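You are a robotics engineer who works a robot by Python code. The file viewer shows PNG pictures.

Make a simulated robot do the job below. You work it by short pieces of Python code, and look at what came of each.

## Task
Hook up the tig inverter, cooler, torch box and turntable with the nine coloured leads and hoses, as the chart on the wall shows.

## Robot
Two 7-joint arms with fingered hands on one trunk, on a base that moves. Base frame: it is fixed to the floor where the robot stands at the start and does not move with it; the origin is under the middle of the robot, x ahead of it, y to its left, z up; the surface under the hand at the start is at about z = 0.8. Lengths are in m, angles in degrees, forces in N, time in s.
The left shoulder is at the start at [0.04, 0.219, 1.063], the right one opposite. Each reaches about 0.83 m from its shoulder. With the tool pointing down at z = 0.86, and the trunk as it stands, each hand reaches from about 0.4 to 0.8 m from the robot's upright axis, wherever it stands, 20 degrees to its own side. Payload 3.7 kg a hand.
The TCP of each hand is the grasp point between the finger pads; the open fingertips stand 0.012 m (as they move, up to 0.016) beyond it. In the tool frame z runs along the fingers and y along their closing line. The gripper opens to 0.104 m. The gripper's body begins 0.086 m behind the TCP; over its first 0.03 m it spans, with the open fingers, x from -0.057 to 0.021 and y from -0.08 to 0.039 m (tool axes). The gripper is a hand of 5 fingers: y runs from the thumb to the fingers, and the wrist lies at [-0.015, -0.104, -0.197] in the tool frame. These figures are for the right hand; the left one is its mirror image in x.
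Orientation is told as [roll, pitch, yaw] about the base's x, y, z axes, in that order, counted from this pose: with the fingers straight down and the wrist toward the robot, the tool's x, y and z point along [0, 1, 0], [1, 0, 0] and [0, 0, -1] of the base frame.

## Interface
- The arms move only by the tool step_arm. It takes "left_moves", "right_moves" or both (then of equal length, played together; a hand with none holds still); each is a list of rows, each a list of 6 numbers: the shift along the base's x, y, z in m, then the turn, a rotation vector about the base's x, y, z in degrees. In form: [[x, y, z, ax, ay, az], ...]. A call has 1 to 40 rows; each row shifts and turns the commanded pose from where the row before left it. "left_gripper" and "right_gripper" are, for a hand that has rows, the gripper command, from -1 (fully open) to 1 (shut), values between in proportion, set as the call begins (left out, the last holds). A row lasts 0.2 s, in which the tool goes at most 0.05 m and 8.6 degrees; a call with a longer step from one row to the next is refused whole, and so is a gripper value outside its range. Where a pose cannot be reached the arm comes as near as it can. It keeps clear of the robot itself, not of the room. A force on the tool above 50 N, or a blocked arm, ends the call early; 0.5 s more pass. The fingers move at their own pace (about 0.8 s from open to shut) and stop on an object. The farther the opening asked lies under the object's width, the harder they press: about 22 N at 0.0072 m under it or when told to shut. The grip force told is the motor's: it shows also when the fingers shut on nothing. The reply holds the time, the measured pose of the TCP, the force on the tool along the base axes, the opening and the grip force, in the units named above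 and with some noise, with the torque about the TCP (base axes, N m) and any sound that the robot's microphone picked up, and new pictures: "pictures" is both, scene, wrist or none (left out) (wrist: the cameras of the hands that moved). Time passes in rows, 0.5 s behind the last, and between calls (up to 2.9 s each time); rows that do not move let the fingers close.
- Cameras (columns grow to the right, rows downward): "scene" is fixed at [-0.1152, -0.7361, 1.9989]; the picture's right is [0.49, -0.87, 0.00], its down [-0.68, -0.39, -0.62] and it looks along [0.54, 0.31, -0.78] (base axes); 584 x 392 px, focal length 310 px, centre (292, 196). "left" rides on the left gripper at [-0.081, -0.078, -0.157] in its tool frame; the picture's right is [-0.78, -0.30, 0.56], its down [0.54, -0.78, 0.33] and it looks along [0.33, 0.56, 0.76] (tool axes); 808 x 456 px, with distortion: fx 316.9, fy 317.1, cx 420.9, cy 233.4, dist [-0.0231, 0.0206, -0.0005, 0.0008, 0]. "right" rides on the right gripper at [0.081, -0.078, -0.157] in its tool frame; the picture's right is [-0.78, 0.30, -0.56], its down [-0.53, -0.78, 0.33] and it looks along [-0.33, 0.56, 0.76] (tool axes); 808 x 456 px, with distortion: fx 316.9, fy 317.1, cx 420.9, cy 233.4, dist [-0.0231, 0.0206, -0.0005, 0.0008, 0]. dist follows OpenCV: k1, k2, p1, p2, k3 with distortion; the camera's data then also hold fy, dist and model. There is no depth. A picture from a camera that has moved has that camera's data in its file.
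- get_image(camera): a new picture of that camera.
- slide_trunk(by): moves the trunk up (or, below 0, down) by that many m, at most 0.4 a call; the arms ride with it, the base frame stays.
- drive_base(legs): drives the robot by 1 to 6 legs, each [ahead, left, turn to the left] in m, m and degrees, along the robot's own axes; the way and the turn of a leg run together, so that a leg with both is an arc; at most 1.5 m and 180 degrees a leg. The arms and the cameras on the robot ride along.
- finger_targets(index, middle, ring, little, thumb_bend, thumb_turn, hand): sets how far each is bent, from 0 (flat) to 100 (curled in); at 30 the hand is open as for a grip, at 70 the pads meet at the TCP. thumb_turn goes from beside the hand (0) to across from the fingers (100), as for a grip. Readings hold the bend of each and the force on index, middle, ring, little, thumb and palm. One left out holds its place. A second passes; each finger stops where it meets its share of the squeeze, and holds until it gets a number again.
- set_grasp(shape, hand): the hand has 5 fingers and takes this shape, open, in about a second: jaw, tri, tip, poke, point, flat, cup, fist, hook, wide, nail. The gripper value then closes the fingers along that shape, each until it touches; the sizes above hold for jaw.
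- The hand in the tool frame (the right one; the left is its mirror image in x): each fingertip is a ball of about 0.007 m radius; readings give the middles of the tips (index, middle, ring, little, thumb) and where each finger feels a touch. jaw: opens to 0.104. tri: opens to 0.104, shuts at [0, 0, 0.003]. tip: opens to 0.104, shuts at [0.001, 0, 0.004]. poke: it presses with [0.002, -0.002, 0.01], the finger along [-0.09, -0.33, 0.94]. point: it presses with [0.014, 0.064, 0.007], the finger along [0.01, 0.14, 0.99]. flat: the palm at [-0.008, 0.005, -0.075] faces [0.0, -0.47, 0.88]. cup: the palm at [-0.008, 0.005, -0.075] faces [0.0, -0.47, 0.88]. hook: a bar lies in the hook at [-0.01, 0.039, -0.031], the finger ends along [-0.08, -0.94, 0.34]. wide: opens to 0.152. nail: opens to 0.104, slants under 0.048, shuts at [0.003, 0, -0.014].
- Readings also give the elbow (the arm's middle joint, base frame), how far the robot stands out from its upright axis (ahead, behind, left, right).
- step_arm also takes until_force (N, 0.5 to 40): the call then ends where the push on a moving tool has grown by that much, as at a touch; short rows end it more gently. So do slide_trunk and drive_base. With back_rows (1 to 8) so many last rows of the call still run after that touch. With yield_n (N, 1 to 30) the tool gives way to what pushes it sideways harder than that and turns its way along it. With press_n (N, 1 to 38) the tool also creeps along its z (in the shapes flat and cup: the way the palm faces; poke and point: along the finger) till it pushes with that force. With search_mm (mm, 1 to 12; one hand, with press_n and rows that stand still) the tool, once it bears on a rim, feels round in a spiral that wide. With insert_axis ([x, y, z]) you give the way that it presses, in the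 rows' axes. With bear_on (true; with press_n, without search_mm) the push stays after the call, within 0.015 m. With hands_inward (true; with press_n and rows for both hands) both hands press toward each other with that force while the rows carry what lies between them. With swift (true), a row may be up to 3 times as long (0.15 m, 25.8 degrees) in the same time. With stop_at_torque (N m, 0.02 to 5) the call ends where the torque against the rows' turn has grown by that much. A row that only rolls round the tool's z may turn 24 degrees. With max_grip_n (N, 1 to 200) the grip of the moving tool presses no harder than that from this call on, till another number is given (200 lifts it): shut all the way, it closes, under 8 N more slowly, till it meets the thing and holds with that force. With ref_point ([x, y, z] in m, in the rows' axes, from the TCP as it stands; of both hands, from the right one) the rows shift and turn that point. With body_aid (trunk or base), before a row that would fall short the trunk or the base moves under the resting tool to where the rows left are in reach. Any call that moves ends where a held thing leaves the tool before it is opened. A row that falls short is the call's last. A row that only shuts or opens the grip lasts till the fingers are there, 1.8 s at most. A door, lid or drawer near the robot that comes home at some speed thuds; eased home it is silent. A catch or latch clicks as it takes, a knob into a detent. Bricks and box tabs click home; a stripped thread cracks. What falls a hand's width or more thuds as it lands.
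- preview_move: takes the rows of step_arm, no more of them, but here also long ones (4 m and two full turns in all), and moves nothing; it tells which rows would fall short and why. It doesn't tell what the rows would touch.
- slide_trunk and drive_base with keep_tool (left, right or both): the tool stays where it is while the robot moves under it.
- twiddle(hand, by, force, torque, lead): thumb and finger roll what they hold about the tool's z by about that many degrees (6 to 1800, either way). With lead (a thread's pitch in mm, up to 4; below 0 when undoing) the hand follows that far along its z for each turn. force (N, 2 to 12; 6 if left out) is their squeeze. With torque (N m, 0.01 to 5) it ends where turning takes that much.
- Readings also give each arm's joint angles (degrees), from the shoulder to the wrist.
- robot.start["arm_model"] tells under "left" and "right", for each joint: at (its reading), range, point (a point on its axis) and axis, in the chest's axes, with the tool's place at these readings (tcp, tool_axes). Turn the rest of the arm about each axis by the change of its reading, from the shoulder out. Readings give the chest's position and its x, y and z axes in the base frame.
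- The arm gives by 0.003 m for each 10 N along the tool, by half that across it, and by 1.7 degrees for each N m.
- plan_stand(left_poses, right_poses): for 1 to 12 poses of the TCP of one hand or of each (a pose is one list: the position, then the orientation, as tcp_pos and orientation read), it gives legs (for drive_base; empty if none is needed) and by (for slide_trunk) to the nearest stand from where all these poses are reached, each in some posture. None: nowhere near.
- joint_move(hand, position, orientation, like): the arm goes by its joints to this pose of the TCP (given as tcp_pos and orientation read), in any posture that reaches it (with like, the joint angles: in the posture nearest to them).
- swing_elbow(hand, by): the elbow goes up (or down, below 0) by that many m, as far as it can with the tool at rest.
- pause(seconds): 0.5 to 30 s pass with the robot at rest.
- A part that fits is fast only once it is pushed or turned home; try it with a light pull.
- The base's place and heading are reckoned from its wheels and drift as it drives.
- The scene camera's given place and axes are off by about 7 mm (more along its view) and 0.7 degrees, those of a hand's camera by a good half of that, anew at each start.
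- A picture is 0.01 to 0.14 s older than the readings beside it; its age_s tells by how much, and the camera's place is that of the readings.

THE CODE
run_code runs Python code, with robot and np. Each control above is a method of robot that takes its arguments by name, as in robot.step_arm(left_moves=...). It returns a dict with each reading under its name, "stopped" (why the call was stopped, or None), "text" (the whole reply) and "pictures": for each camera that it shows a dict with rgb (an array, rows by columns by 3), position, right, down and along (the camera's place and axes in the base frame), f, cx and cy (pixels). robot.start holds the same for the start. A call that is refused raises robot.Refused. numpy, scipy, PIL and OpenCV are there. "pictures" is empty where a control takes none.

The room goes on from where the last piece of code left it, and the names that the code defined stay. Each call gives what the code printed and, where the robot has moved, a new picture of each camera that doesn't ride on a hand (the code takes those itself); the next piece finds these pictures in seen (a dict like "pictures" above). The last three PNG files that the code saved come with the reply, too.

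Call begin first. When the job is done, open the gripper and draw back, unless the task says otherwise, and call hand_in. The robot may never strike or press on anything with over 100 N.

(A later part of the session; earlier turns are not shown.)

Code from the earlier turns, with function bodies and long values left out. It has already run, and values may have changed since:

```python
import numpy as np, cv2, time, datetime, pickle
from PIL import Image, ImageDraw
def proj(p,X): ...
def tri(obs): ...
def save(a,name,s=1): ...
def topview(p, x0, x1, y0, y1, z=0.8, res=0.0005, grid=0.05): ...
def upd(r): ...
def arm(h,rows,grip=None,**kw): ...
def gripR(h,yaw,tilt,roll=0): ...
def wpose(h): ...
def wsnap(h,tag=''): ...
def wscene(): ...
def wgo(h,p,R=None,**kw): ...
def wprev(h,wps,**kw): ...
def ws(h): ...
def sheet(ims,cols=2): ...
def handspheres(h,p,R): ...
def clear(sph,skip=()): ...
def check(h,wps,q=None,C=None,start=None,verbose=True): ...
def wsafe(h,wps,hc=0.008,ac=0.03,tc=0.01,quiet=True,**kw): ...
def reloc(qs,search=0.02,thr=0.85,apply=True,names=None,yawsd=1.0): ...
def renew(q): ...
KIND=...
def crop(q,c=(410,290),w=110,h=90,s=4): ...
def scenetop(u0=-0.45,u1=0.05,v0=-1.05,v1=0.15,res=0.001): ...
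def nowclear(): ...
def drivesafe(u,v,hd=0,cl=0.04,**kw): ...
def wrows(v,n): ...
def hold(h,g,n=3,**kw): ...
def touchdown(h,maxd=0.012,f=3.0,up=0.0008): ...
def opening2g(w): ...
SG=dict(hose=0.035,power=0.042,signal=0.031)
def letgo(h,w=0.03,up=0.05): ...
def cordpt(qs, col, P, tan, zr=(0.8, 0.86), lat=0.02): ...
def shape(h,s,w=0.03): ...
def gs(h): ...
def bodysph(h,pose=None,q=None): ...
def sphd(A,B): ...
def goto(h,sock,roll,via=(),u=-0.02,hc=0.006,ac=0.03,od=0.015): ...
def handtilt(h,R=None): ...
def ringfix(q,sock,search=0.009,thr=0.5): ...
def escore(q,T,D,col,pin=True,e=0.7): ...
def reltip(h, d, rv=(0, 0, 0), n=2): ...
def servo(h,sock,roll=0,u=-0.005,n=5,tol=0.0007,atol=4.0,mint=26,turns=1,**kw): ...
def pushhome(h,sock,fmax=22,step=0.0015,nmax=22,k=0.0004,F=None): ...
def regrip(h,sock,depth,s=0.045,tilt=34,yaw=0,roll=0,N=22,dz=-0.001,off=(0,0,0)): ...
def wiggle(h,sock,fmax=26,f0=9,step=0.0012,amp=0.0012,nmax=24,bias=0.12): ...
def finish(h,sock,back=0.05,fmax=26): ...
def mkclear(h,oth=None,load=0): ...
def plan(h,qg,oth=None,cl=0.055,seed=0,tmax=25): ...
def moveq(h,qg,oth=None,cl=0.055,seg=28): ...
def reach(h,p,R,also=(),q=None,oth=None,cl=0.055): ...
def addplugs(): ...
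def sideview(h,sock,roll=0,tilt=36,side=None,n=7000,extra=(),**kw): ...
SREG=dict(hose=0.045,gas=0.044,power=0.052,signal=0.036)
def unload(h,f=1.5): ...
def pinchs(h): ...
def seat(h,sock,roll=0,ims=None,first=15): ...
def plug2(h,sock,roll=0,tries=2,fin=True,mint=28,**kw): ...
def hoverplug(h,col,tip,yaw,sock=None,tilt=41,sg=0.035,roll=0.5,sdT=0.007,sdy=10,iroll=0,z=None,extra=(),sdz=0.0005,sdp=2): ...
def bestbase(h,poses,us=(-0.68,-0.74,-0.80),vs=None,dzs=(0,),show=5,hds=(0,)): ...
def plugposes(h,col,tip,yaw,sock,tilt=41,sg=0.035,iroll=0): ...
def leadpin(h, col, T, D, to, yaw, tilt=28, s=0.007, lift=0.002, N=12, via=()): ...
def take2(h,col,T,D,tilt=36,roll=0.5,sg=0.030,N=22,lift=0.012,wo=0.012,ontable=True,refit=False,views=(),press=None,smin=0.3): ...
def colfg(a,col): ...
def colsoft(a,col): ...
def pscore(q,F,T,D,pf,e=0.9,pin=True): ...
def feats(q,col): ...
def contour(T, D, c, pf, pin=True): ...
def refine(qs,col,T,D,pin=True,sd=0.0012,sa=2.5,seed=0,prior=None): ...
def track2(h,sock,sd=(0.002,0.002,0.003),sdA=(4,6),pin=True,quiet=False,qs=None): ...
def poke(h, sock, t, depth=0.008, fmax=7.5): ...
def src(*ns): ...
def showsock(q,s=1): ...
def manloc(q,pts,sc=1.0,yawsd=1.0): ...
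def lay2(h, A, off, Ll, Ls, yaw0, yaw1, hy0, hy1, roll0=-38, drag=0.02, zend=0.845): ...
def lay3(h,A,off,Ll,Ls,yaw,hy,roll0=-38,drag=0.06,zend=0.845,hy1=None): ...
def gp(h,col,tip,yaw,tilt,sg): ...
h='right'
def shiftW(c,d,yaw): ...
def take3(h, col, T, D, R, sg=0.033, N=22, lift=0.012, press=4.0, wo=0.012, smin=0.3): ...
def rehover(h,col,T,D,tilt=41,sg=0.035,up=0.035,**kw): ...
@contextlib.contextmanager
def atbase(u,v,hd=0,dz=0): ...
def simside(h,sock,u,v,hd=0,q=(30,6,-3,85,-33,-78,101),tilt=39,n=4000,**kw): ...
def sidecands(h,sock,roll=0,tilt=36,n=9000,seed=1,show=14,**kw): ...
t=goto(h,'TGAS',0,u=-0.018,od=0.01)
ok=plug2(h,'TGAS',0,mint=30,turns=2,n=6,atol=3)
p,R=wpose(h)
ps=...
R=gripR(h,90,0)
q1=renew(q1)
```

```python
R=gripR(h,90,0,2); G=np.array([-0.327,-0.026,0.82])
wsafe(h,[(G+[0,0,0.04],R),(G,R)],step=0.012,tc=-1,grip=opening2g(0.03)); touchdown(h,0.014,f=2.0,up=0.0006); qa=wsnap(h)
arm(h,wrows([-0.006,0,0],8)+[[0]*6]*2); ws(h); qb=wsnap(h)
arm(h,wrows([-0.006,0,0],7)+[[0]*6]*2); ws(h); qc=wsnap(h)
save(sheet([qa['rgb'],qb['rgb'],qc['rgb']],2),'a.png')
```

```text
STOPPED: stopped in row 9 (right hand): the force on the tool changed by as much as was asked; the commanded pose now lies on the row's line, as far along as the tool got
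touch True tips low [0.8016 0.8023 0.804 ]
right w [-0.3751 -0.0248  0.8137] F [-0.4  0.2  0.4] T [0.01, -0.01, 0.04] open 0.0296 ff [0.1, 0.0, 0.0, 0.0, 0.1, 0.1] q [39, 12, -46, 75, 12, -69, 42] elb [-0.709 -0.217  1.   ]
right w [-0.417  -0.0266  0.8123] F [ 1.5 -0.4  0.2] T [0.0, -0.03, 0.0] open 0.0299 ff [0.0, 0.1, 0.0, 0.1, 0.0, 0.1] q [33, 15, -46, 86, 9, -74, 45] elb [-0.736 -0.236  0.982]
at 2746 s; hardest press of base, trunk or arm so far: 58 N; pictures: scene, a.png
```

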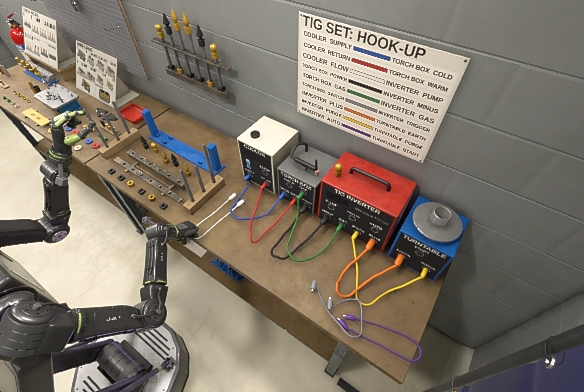

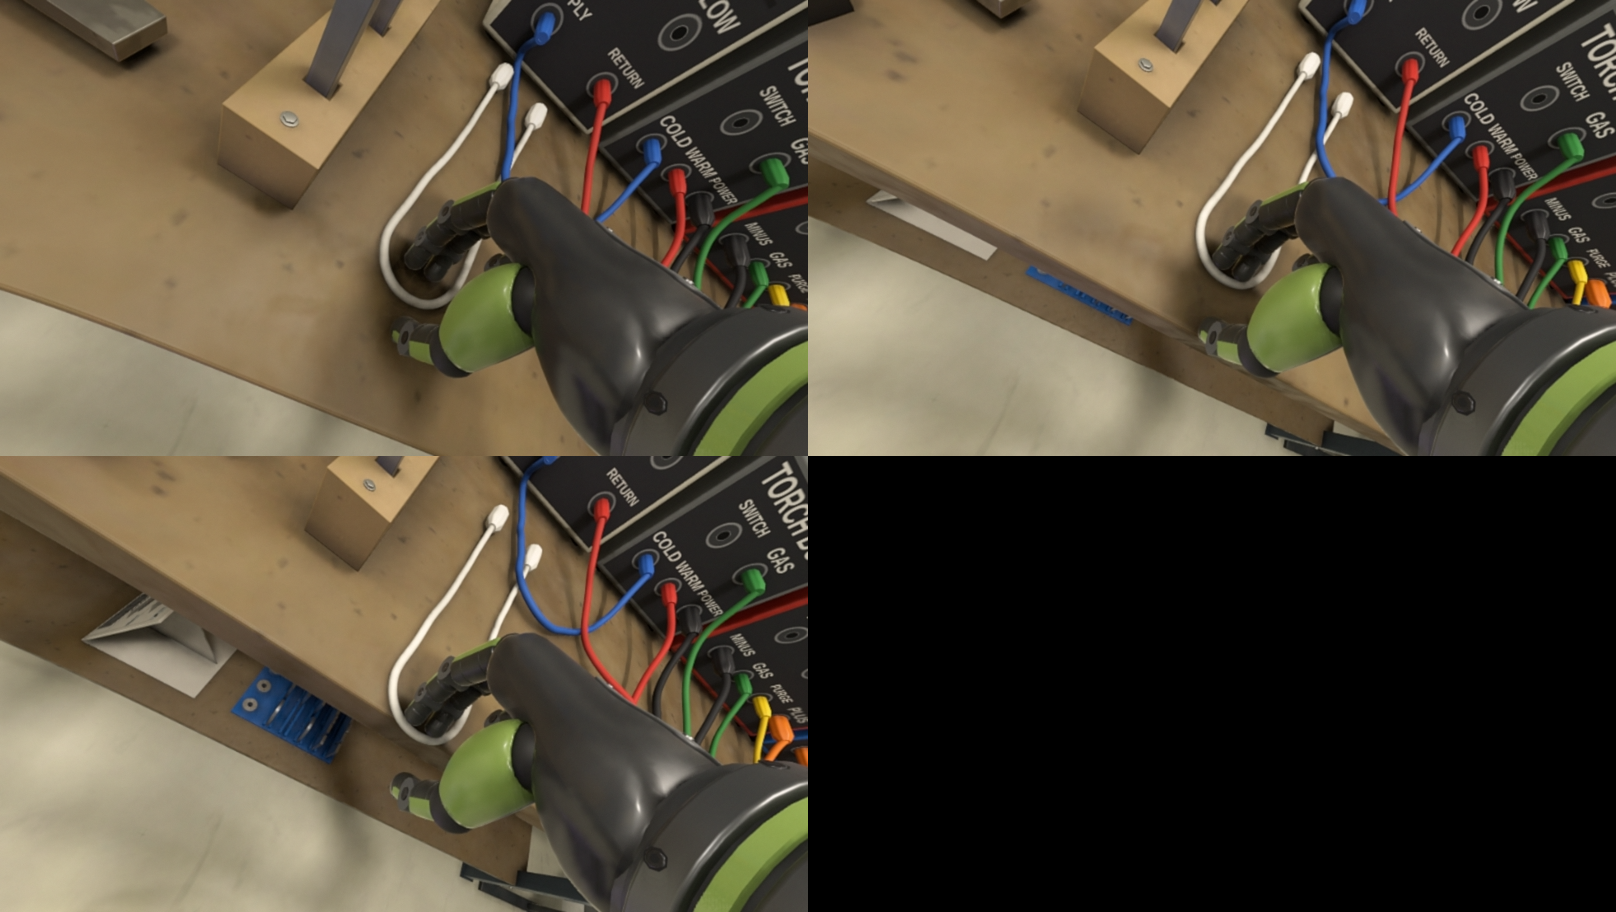

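```python
rows=wrows([-0.005,0,0],2)+wrows([-0.004,0,-0.002],2)+wrows([-0.004,0,-0.004],3)+[[0]*6]
r=arm(h,rows,until_force=6); ws(h); qa=wsnap(h)
hold(h,1,4,max_grip_n=14); gs(h); qb=wsnap(h)
save(sheet([crop(x,(410,270),110,100,3) for x in(qa,qb)],2),'a.png')
```

```text
right w [-0.4475 -0.0253  0.7984] F [ 0.6 -0.1  0.7] T [-0.01, 0.0, -0.03] open 0.0296 ff [0.0, 0.0, 0.0, 0.0, 0.0, 0.1] q [29, 18, -48, 91, 7, -74, 48] elb [-0.758 -0.25   0.971]
  open 0.0000 motor 13.8 ff [0.0, 0.0, 0.0, 0.0, 0.1, 0.0] tips [[9.7, 1.6, 4.1], [0.1, -3.8, 3.6]] touch [(0, [-2.4, 21.0, 7.8])]
at 2752 s; hardest press of base, trunk or arm so far: 58 N; pictures: scene, a.png
```

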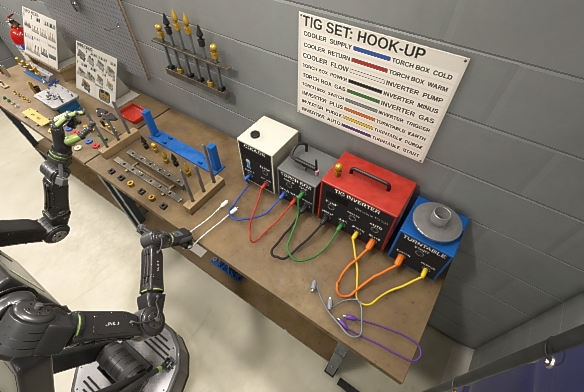

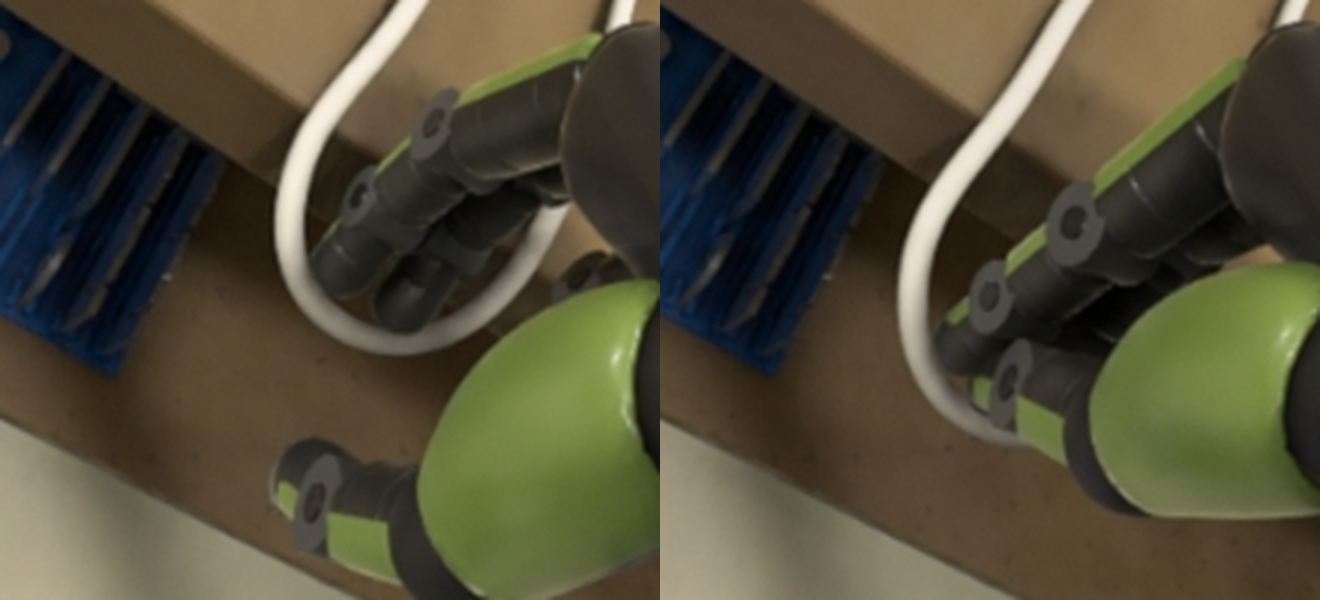

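```python
hold(h,opening2g(0.034),3); qa=wsnap(h); p,R=wpose(h)
wgo(h,p+[-0.008,0,0.045],R,step=0.012); qb=wsnap(h)
wgo(h,p+[-0.05,0.0,0.05],gripR(h,90,0,-15),step=0.012); qc=wsnap(h)
X=cordpt([qa,qb,qc],'white',(-0.457,-0.028),90,zr=(0.76,0.82))
save(sheet([qa['rgb'],qb['rgb'],qc['rgb']],2),'a.png')
```

```text
white cord [-0.4765 -0.028   0.7709] sd z 0.0008 score 0.00
at 2760 s; hardest press of base, trunk or arm so far: 58 N; pictures: scene, a.png
```

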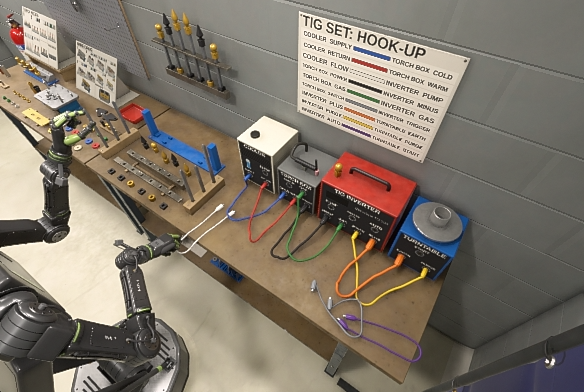

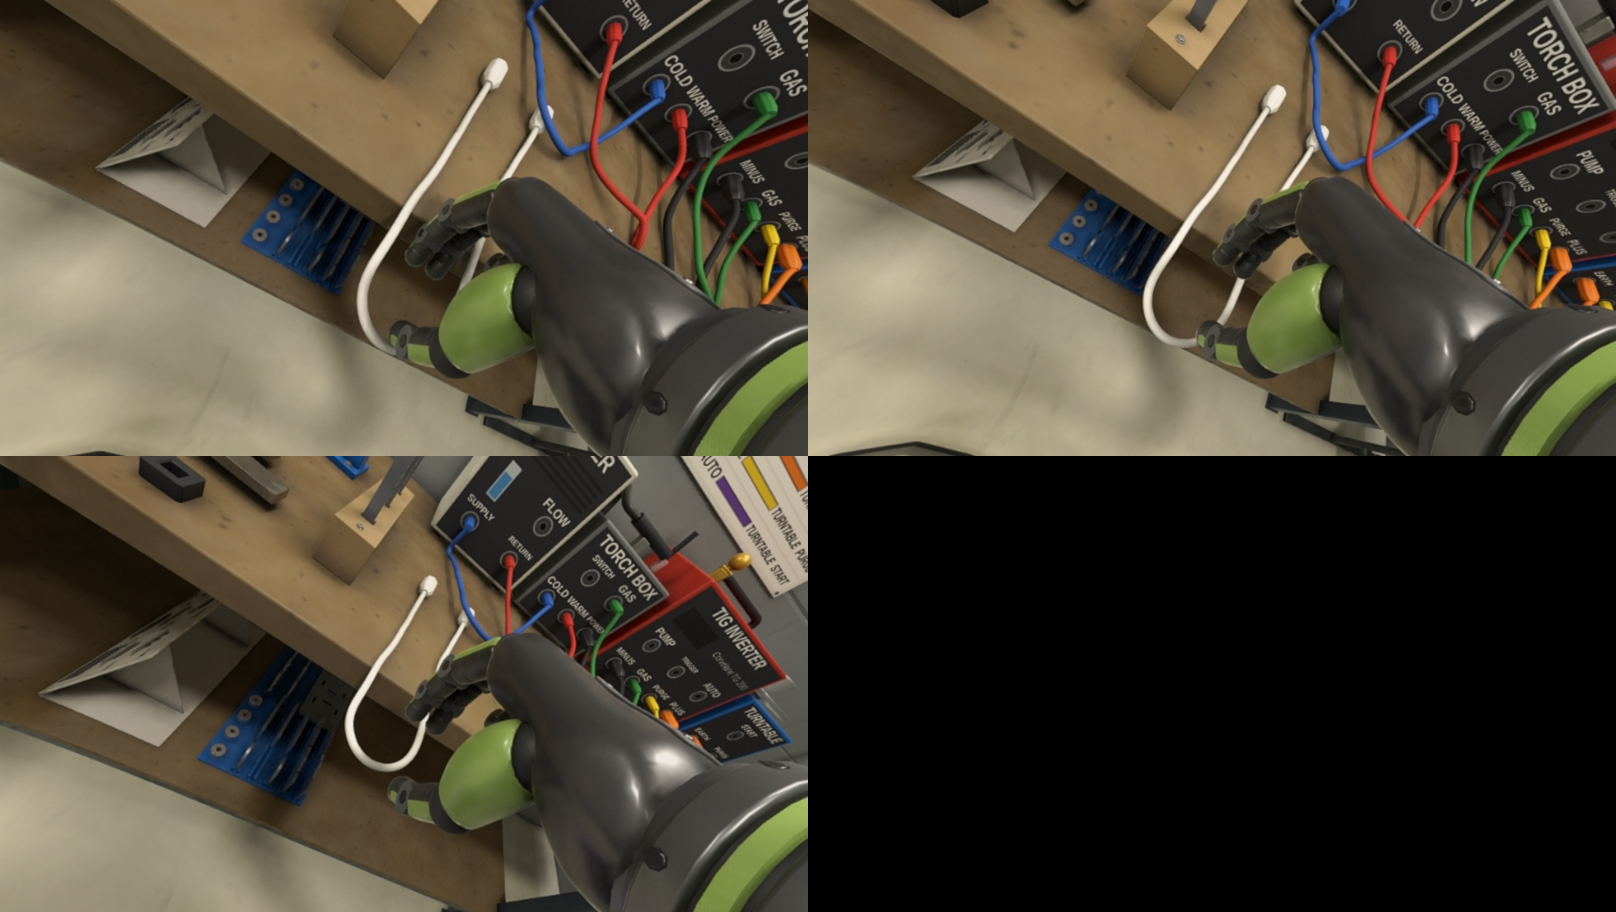

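```python
X=cordpt([qb,qc],'white',(-0.48,-0.022),90,zr=(0.76,0.82),lat=0.025)
print(tri([(qb,(372,343)),(qc,(385,312))]))
ims=[]
for q in(qb,qc):
    im=Image.fromarray(q['rgb']); d=ImageDraw.Draw(im); uv=proj(q,X); d.ellipse([uv[0]-3,uv[1]-3,uv[0]+3,uv[1]+3],outline=(255,0,255)); ims.append(np.array(im)[200:400,300:500])
save(sheet(ims,2),'a.png',3)
```

```text
white cord [-0.4834 -0.022   0.7882] sd z 0.0019 score 0.14
(array([-0.4834, -0.0328,  0.7911]), [array([2.7, 1.6]), array([-2.6, -1.2])])
at 2760 s; hardest press of base, trunk or arm so far: 58 N; pictures: a.png
```

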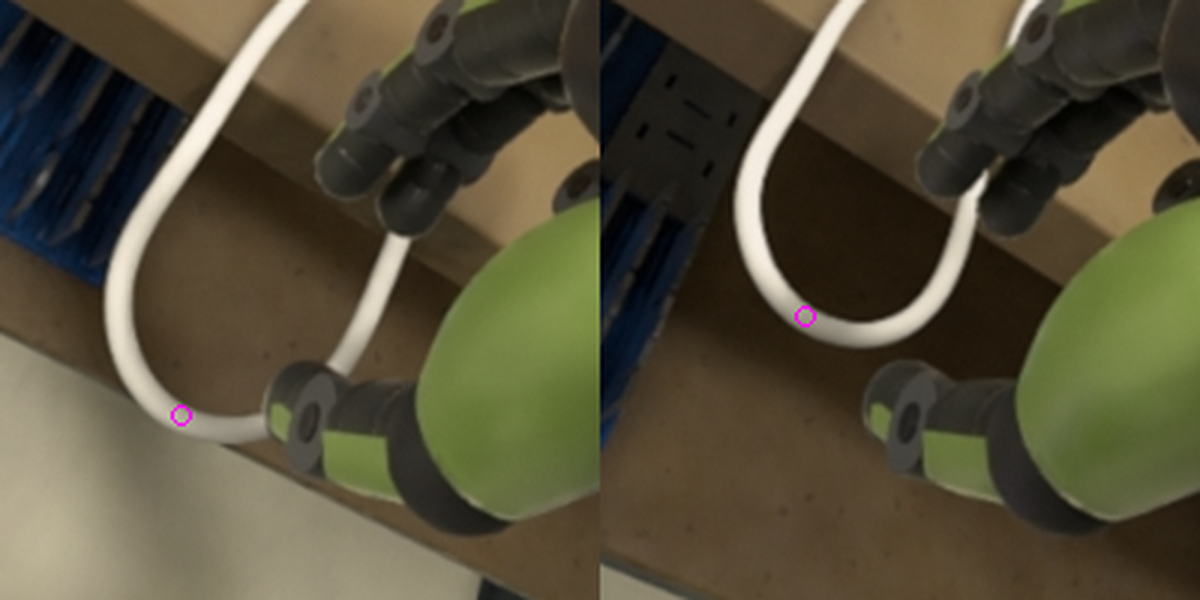

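```python
R=gripR(h,90,0,0); G=np.array([-0.483,-0.028,0.777])
wsafe(h,[(G+[0,0,0.05],R),(G,R)],step=0.01,quiet=False); qa=wsnap(h)
hold(h,1,4,max_grip_n=14); gs(h); qb=wsnap(h)
wgo(h,G+[0,0,0.045],R,step=0.01); qc=wsnap(h)
save(sheet([crop(x,(410,260),110,110,2.5) for x in(qa,qb,qc)],3),'a.png')
```

```text
check right hand (0.052, 'knuck', 'table') arm (0.208, 'fore', 'table') tip (0.075, 'tcp', 'table') ikerr 0.000 margin 33 q2max 23 [23, 20, -50, 97, 2, -73, 53]
  open 0.0000 motor 14.4 ff [0.0, 0.0, 0.0, 0.0, 0.0, 0.1] tips [[9.3, 2.0, 4.2], [-0.7, -3.5, 2.1]] touch [(0, [-2.0, 20.6, 7.7])]
at 2767 s; hardest press of base, trunk or arm so far: 58 N; pictures: scene, a.png
```

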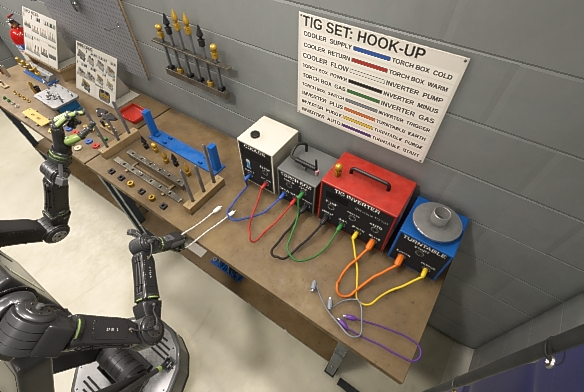

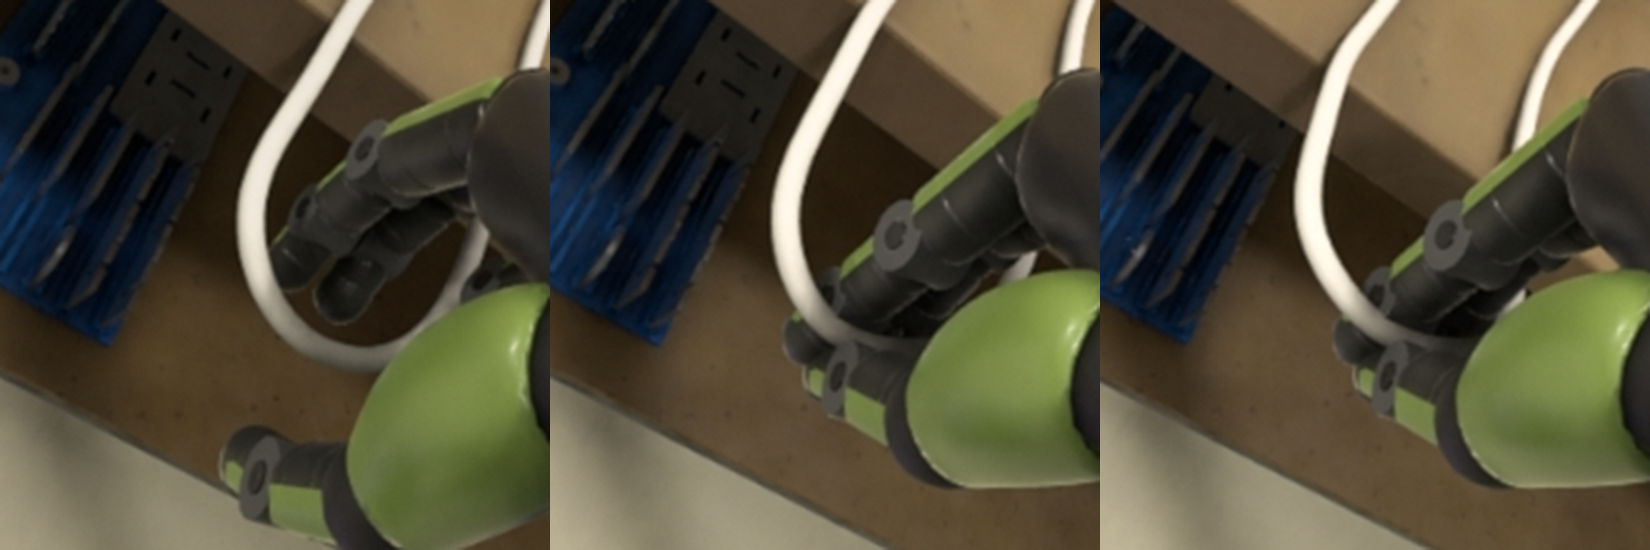

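```python
wgo(h,np.array([-0.535,-0.02,0.825]),R,step=0.006); ws(h); qa=wsnap(h)
save(crop(qa,(540,140),160,120,3),'b.png'); save(scenetop(-0.6,0.05,-0.65,0.15),'a.png')
```

```text
right w [-0.5366 -0.0198  0.8255] F [-0.3 -0.8 -0.2] T [0.0, 0.01, 0.0] open 0.0 ff [0.0, 0.0, 0.0, 0.1, 0.0, 0.0] q [20, 22, -51, 113, 0, -86, 55] elb [-0.803 -0.27   0.954]
at 2770 s; hardest press of base, trunk or arm so far: 58 N; pictures: scene, b.png, a.png
```

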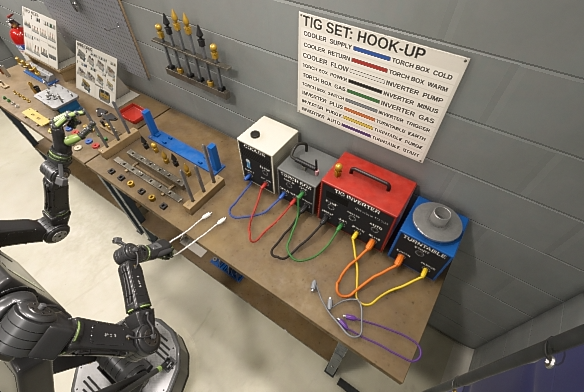

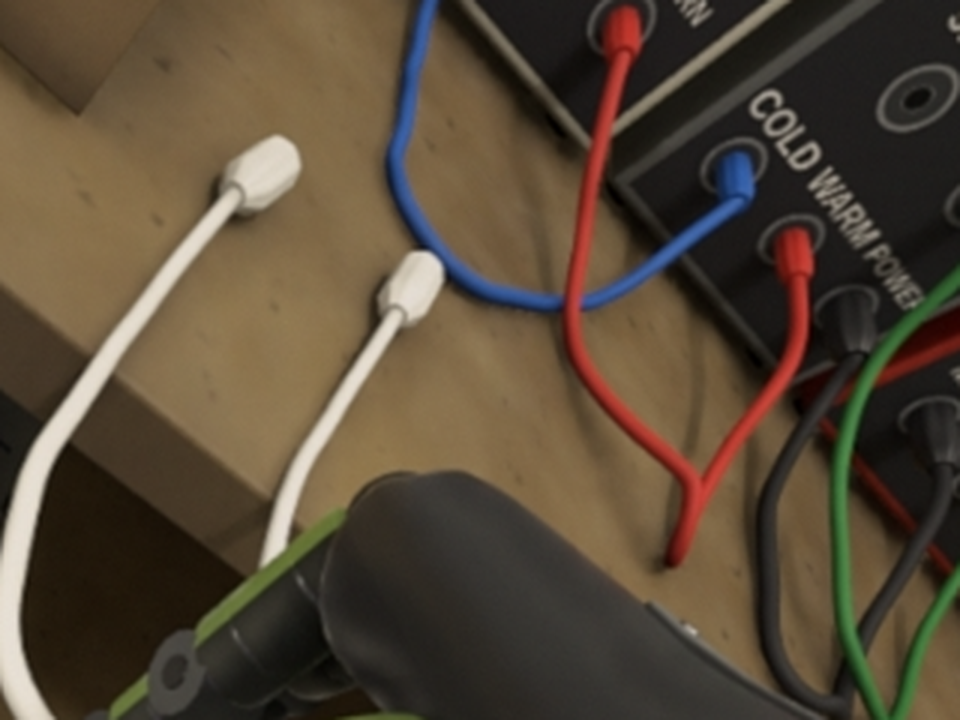

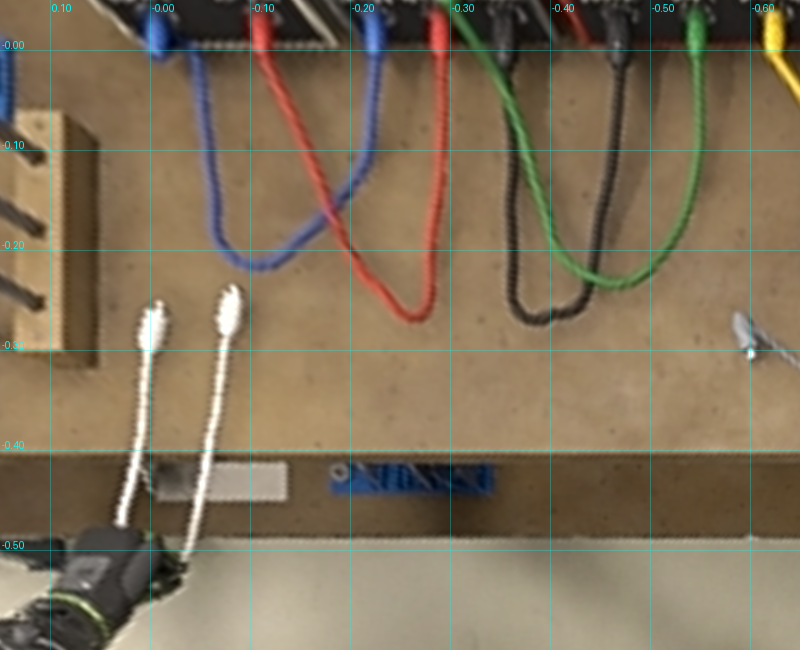

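```python
w=[(np.array([-0.50,-0.03,0.92]),gripR(h,90,0,-8)),(np.array([-0.42,-0.05,1.04]),gripR(h,90,0,-22)),(np.array([-0.33,-0.08,1.13]),gripR(h,88,0,-33)),(np.array([-0.29,-0.11,1.18]),gripR(h,88,0,-36))]
wsafe(h,w,step=0.014,quiet=False); upd(robot.pause(seconds=2)); qs=wscene(); p,R=wpose(h); qa=wsnap(h)
c1=proj(qs,p+[0,0,-0.25]).round(); im=Image.fromarray(crop(qs,c1,50,50,7)); d=ImageDraw.Draw(im)
for z in np.arange(0.8,1.15,0.05):
    uv=(proj(qs,np.array([p[0],p[1],z]))-(c1-50))*7; d.ellipse([uv[0]-3,uv[1]-3,uv[0]+3,uv[1]+3],outline=(255,0,255)); d.text((uv[0]+8,uv[1]-5),'%.2f'%z,fill=(255,0,255))
save(sheet([im,qa['rgb']],2),'a.png')
```

```text
check right hand (0.13, 'knuck', 'table') arm (0.284, 'fore', 'table') tip (0.127, 'tcp', 'table') ikerr 0.000 margin 22 q2max 23 [59, 23, -34, 98, 9, -75, 37]
at 2780 s; hardest press of base, trunk or arm so far: 58 N; pictures: scene, a.png
```

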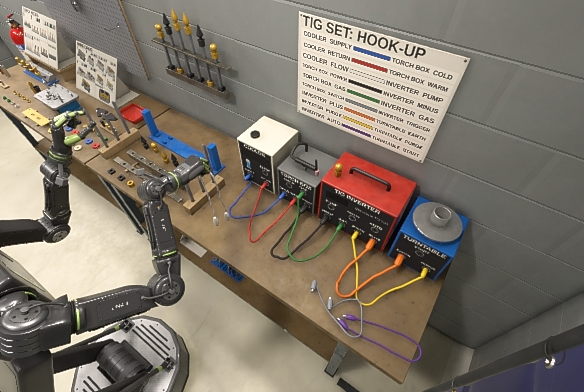

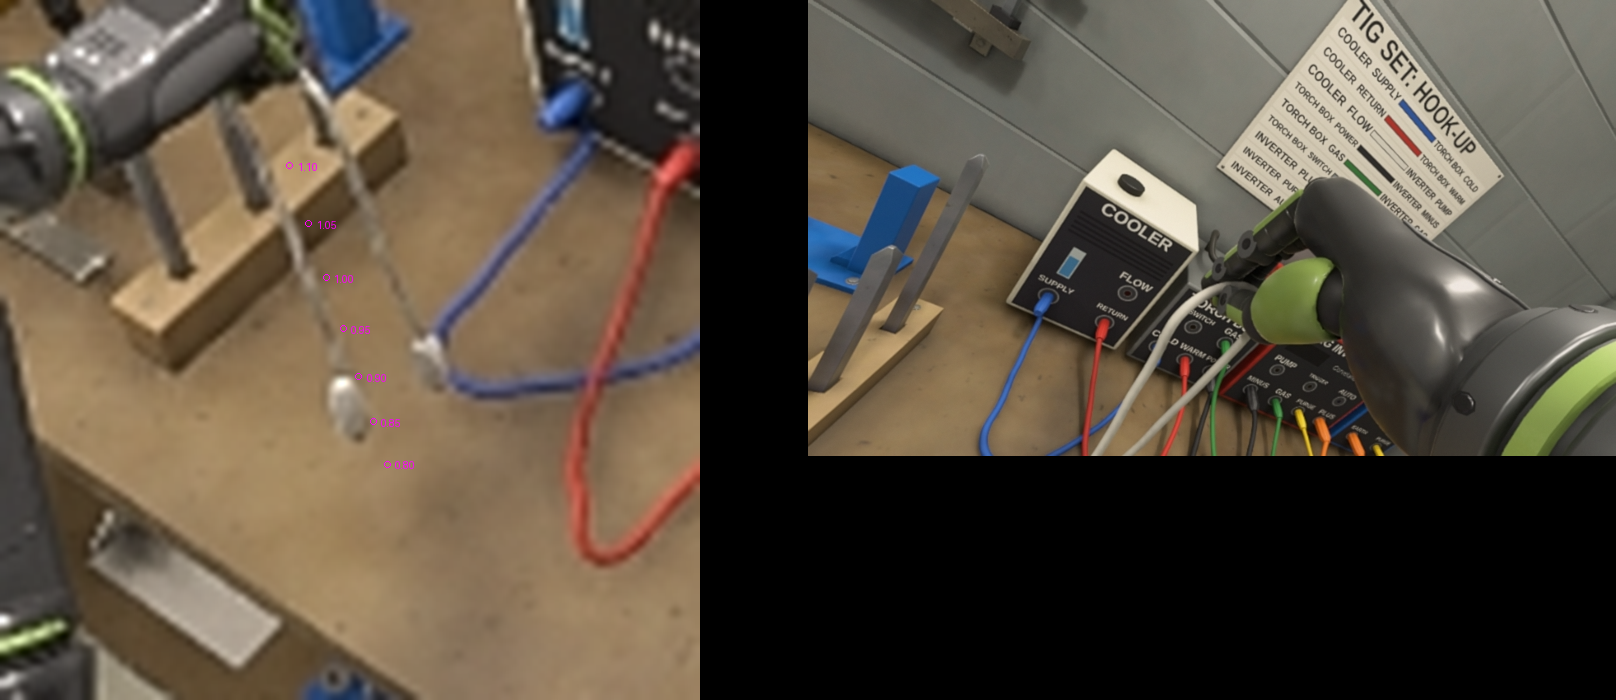

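```python
wgo(h,p+[-0.08,0,0.02],R,step=0.012); drivesafe(-0.87,-0.09,0); ws(h)
W=lay3(h,(-0.315,-0.015),np.zeros(2),0.345,0.315,87,160,roll0=-30,drag=-0.005,zend=0.84)
for p_,R_ in W: print(p_.round(3))
pre=[(np.array([-0.32,-0.14,1.19]),gripR(h,125,0,-33)),(W[0][0]+[0,-0.03,0.03],W[0][1])]
c=check(h,pre+W); print([round(sphd(bodysph(h,x,c['q']),bodysph('left')),3) for x in W],wprev(h,pre+W))
```

```text
drive clearance (0.202, 'left upper', 'parts')
base [-0.864 -0.1   -0.358]
right w [-0.2769 -0.2698  1.2003] F [-0.4 -0.9 -1.1] T [-0.03, -0.02, -0.02] open 0.0 ff [0.0, 0.0, 0.0, 0.1, 0.0, 0.0] q [56, 27, -32, 117, 11, -89, 39] elb [-0.582 -0.455  1.088]
[-0.315 -0.015  1.158]
[-0.316 -0.035  1.146]
[-0.317 -0.058  1.139]
[-0.318 -0.08   1.118]
[-0.324 -0.196  1.093]
[-0.328 -0.261  1.054]
[-0.33  -0.31   1.008]
[-0.332 -0.346  0.956]
[-0.334 -0.372  0.899]
[-0.335 -0.388  0.838]
check right hand (0.067, 'curl', 'table') arm (0.181, 'fore', 'table') tip (0.027, 'tcp', 'table') ikerr 0.000 margin 26 q2max 41 [41, 38, -34, 63, 83, -74, -69]
[0.101, 0.117, 0.137, 0.156, 0.252, 0.308, 0.334, 0.334, 0.334, 0.332] True
at 2788 s; hardest press of base, trunk or arm so far: 58 N; pictures: scene
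```

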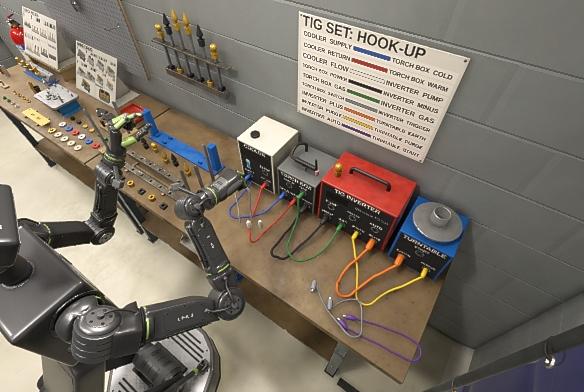

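```python
wsafe(h,pre,step=0.012,ang=5); upd(robot.pause(seconds=2))
wsafe(h,W,step=0.013); ws(h); qa=wsnap(h)
save(qa['rgb'],'b.png'); save(scenetop(-0.5,0.05,-0.65,0.15),'a.png')
```

```text
right w [-0.3352 -0.3852  0.8404] F [0.6 0.  1. ] T [0.04, 0.02, -0.01] open 0.0 ff [0.0, 0.0, 0.0, 0.0, 0.0, 0.1] q [41, 39, -34, 65, 84, -74, -68] elb [-0.652 -0.507  1.054]
at 2810 s; hardest press of base, trunk or arm so far: 58 N; pictures: scene, b.png, a.png
```

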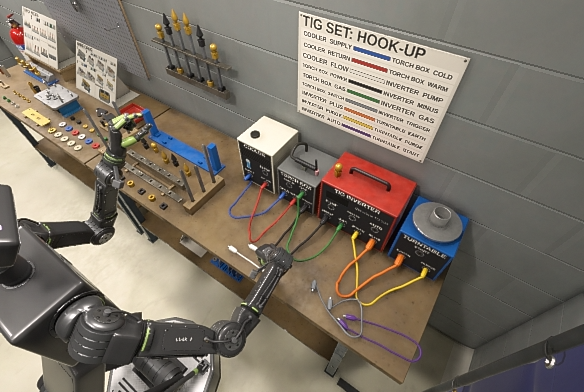

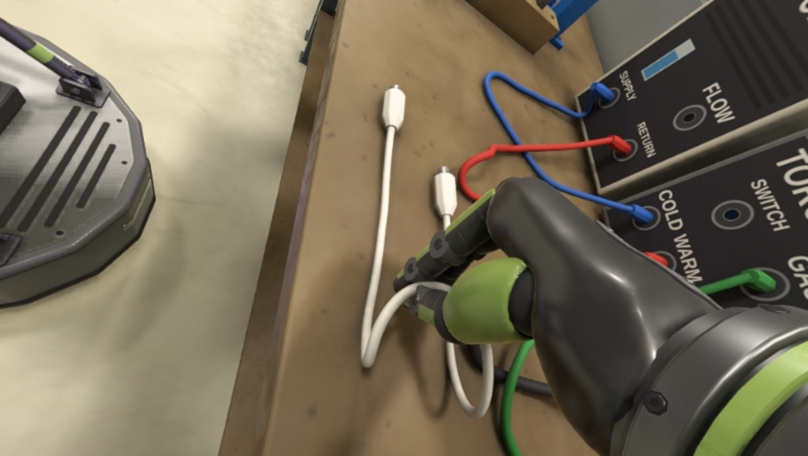

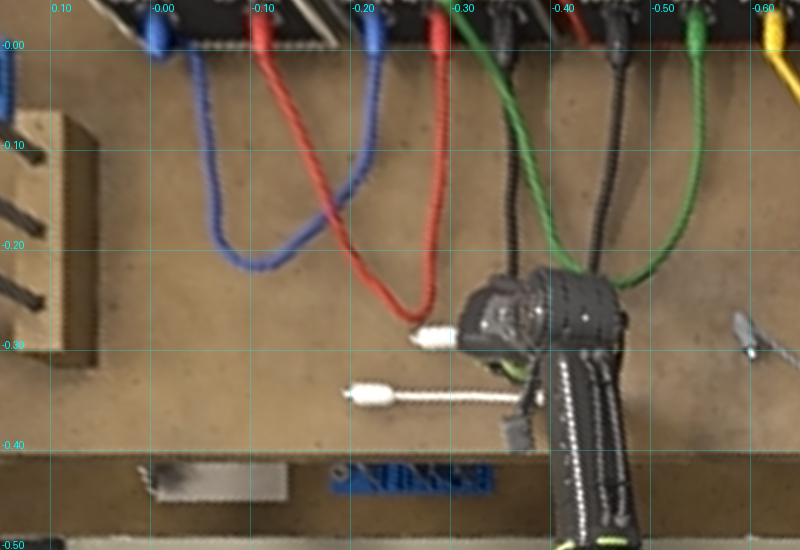

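```python
w=[(np.array([-0.337,-0.45,0.865]),gripR(h,150,0,0)),(np.array([-0.34,-0.50,0.845]),gripR(h,145,0,3)),(np.array([-0.34,-0.51,0.825]),gripR(h,145,0,3))]
wsafe(h,w,step=0.01,quiet=False); qa=wsnap(h); letgo(h,0.032,0.07); qb=wsnap(h)
save(sheet([qa['rgb'],qb['rgb']],2),'b.png'); save(scenetop(-0.5,0.05,-0.65,0.15),'a.png')
```

```text
check right hand (0.054, 'curl', 'table') arm (0.174, 'fore', 'table') tip (0.014, 'tcp', 'table') ikerr 0.000 margin 41 q2max 46 [40, 45, -30, 53, 85, -71, -71]
at 2818 s; hardest press of base, trunk or arm so far: 58 N; pictures: scene, b.png, a.png
```

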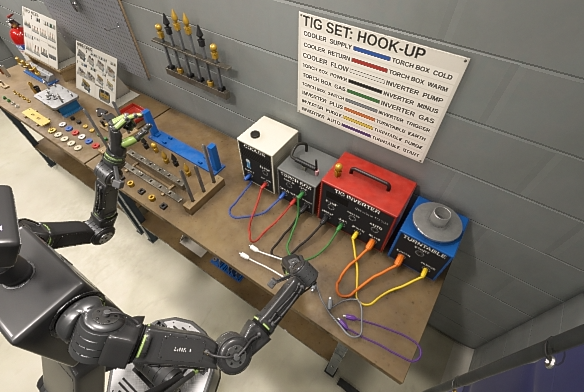

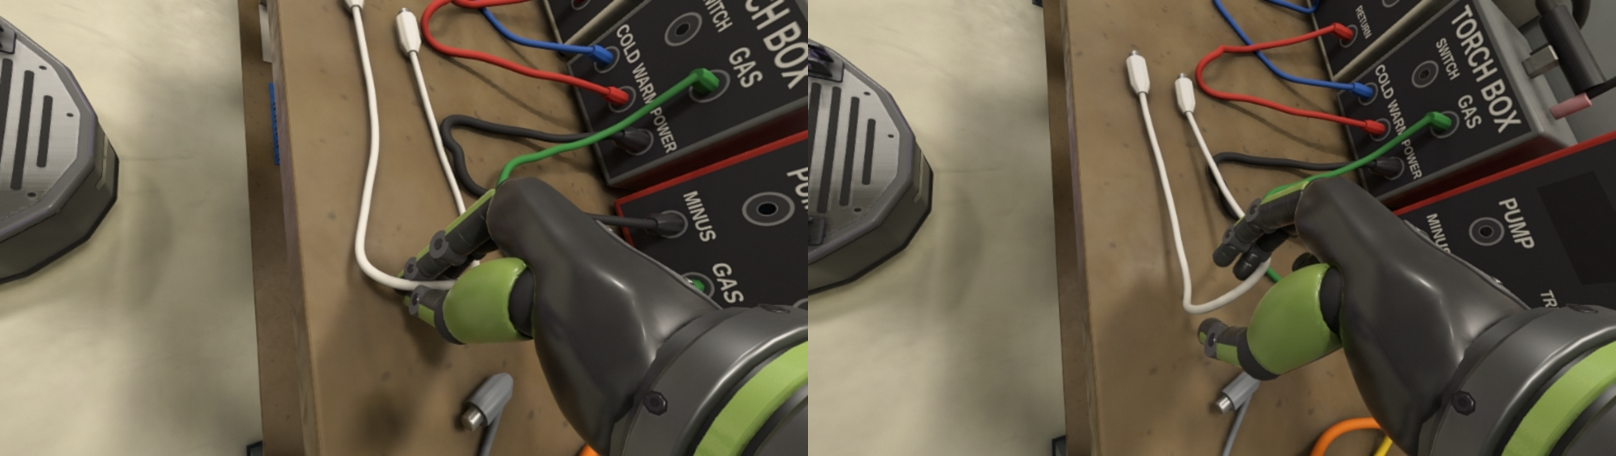

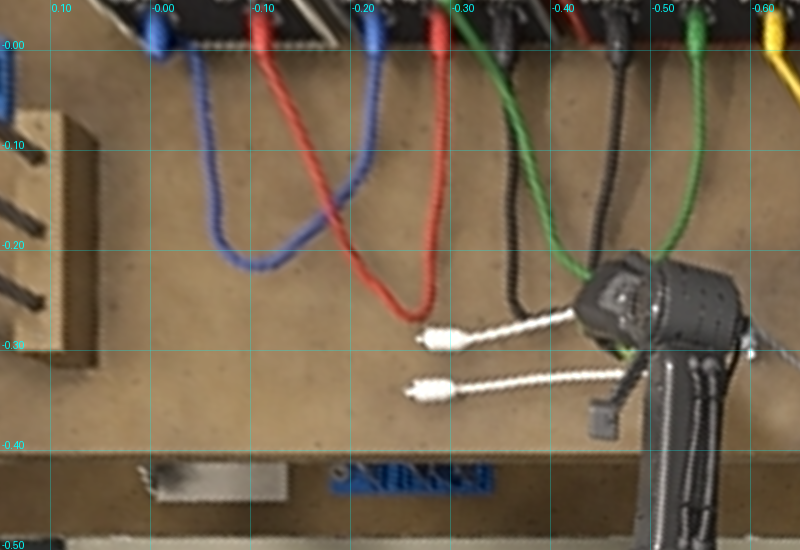

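```python
src('colfg','colsoft','track2','escore','refine'); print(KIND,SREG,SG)
ps=plugposes(h,'white',(-0.288,-0.267),90,'PUMP',sg=0.029); print([clear(handspheres(h,*x)) for x in ps])
o=bestbase(h,ps,us=(-0.68,-0.74,-0.80),vs=np.arange(-0.3,0.0,0.05),dzs=(0,))
```

```text
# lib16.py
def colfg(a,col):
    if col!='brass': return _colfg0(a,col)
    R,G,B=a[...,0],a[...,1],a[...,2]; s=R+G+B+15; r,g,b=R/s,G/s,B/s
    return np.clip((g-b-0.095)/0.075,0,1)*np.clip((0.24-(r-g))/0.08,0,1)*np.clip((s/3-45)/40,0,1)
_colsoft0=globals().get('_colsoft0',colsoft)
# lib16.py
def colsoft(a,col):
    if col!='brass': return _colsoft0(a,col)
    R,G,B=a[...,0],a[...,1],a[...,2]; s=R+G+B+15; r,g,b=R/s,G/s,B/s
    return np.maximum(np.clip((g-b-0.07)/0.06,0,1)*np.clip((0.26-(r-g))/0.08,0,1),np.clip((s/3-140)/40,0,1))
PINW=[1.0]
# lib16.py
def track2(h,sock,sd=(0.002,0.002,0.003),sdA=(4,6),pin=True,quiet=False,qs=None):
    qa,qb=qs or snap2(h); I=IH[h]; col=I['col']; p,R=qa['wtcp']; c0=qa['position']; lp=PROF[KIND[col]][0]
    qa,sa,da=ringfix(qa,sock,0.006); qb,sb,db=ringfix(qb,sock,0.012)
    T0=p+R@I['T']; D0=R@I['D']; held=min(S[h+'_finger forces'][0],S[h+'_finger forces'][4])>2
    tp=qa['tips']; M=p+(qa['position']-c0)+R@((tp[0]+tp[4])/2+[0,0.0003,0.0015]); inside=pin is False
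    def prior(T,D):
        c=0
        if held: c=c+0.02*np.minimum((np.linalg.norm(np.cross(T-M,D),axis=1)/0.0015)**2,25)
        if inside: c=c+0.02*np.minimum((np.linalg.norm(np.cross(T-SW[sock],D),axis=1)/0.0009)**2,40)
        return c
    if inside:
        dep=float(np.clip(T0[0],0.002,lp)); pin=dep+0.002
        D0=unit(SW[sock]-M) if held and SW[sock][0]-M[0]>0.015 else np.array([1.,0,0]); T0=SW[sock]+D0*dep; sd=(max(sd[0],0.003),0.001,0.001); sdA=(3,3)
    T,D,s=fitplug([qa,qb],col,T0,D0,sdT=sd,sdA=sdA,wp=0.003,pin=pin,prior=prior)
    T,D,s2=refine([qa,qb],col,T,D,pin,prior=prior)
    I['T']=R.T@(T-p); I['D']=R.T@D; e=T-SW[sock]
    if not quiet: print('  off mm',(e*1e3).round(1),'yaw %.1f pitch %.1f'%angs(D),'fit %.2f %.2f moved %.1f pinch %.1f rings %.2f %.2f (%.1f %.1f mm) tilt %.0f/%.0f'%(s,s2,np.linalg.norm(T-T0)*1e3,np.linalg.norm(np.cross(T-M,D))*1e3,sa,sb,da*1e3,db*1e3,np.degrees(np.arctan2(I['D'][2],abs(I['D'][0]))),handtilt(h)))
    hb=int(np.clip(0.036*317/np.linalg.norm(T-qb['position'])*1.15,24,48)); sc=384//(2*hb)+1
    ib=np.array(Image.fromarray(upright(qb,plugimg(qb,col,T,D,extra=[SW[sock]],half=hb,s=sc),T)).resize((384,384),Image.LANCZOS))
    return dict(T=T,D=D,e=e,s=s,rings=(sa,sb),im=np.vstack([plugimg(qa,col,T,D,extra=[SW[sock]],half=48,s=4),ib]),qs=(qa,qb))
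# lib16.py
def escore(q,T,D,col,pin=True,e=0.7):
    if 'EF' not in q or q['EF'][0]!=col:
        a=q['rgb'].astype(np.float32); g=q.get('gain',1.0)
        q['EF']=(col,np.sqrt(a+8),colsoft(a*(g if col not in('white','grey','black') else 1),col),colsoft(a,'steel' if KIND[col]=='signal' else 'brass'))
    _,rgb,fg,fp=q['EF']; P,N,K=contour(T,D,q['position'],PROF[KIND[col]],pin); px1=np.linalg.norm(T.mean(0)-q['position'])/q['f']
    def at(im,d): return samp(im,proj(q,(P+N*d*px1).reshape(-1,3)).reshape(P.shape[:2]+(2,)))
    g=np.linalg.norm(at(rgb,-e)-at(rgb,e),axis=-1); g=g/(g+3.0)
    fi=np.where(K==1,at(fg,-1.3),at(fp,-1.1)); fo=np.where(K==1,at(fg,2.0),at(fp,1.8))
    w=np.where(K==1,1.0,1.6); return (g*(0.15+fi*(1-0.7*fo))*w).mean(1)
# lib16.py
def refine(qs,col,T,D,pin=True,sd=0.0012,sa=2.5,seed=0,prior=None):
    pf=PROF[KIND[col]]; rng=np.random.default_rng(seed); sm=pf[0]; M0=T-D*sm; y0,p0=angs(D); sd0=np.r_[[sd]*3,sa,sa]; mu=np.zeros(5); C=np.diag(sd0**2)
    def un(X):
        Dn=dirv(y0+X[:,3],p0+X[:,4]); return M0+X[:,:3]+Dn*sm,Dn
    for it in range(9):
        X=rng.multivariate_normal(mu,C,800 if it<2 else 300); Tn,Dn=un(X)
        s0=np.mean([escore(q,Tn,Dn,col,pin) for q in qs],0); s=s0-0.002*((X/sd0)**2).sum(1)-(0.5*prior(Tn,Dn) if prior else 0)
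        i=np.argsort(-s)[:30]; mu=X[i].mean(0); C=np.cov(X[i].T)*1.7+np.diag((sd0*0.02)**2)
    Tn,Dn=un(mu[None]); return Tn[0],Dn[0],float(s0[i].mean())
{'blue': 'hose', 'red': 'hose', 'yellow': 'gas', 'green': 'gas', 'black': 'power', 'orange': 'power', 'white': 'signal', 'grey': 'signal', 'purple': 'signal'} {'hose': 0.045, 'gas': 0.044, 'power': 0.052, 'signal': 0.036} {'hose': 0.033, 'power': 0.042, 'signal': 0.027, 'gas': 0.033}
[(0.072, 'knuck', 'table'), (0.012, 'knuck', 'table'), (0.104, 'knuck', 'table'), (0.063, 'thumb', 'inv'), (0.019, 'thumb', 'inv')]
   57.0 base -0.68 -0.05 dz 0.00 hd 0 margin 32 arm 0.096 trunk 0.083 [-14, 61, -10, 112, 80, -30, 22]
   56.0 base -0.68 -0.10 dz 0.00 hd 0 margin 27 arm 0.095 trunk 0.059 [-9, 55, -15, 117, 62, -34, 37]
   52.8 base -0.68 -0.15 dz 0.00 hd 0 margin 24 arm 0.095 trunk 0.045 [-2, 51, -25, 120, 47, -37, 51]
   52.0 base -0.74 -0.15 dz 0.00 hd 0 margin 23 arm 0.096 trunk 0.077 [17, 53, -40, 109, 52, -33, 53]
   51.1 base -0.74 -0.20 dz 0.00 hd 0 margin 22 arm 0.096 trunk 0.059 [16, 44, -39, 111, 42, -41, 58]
at 2818 s; hardest press of base, trunk or arm so far: 58 N; pictures: none, as the robot has not moved
```

```python
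moveq(h,[30,40,-35,108,35,-55,45]); drivesafe(-0.74,-0.15,0)
T,D,q=hoverplug(h,'white',(-0.288,-0.267),90,'PUMP',sg=0.029,sdT=0.006,sdy=8)
```

```text
way [[30, 40, -35, 108, 35, -55, 45]]
right w [-0.3237 -0.2508  0.9448] F [ 0.2 -0.4  0.7] T [0.01, -0.01, 0.0] open 0.0333 ff [0.0, 0.1, 0.0, 0.0, 0.1, 0.0] q [30, 41, -36, 108, 35, -54, 46] elb [-0.693 -0.516  1.029]
drive clearance (0.09, 'left upper', 'parts')
base [-0.746 -0.146  0.142]
   q [13, 50, -31, 113, 55, -42, 49] margin 28 arm 0.096 other 0.280 trunk 0.074
   way [[13, 50, -31, 113, 55, -42, 49]]
right w [-0.2877 -0.2981  0.9008] F [0.3 0.7 0.7] T [-0.01, -0.01, -0.03] open 0.032 ff [0.0, 0.0, 0.0, 0.1, 0.1, 0.0] q [14, 50, -31, 113, 54, -42, 50] elb [-0.634 -0.602  1.032]
reloc: too few rings 0
white tip [-0.2903 -0.2635  0.8083] yaw 89.9 pitch -2.2 score 0.86
at 2831 s; hardest press of base, trunk or arm so far: 58 N; pictures: scene, a.png
```

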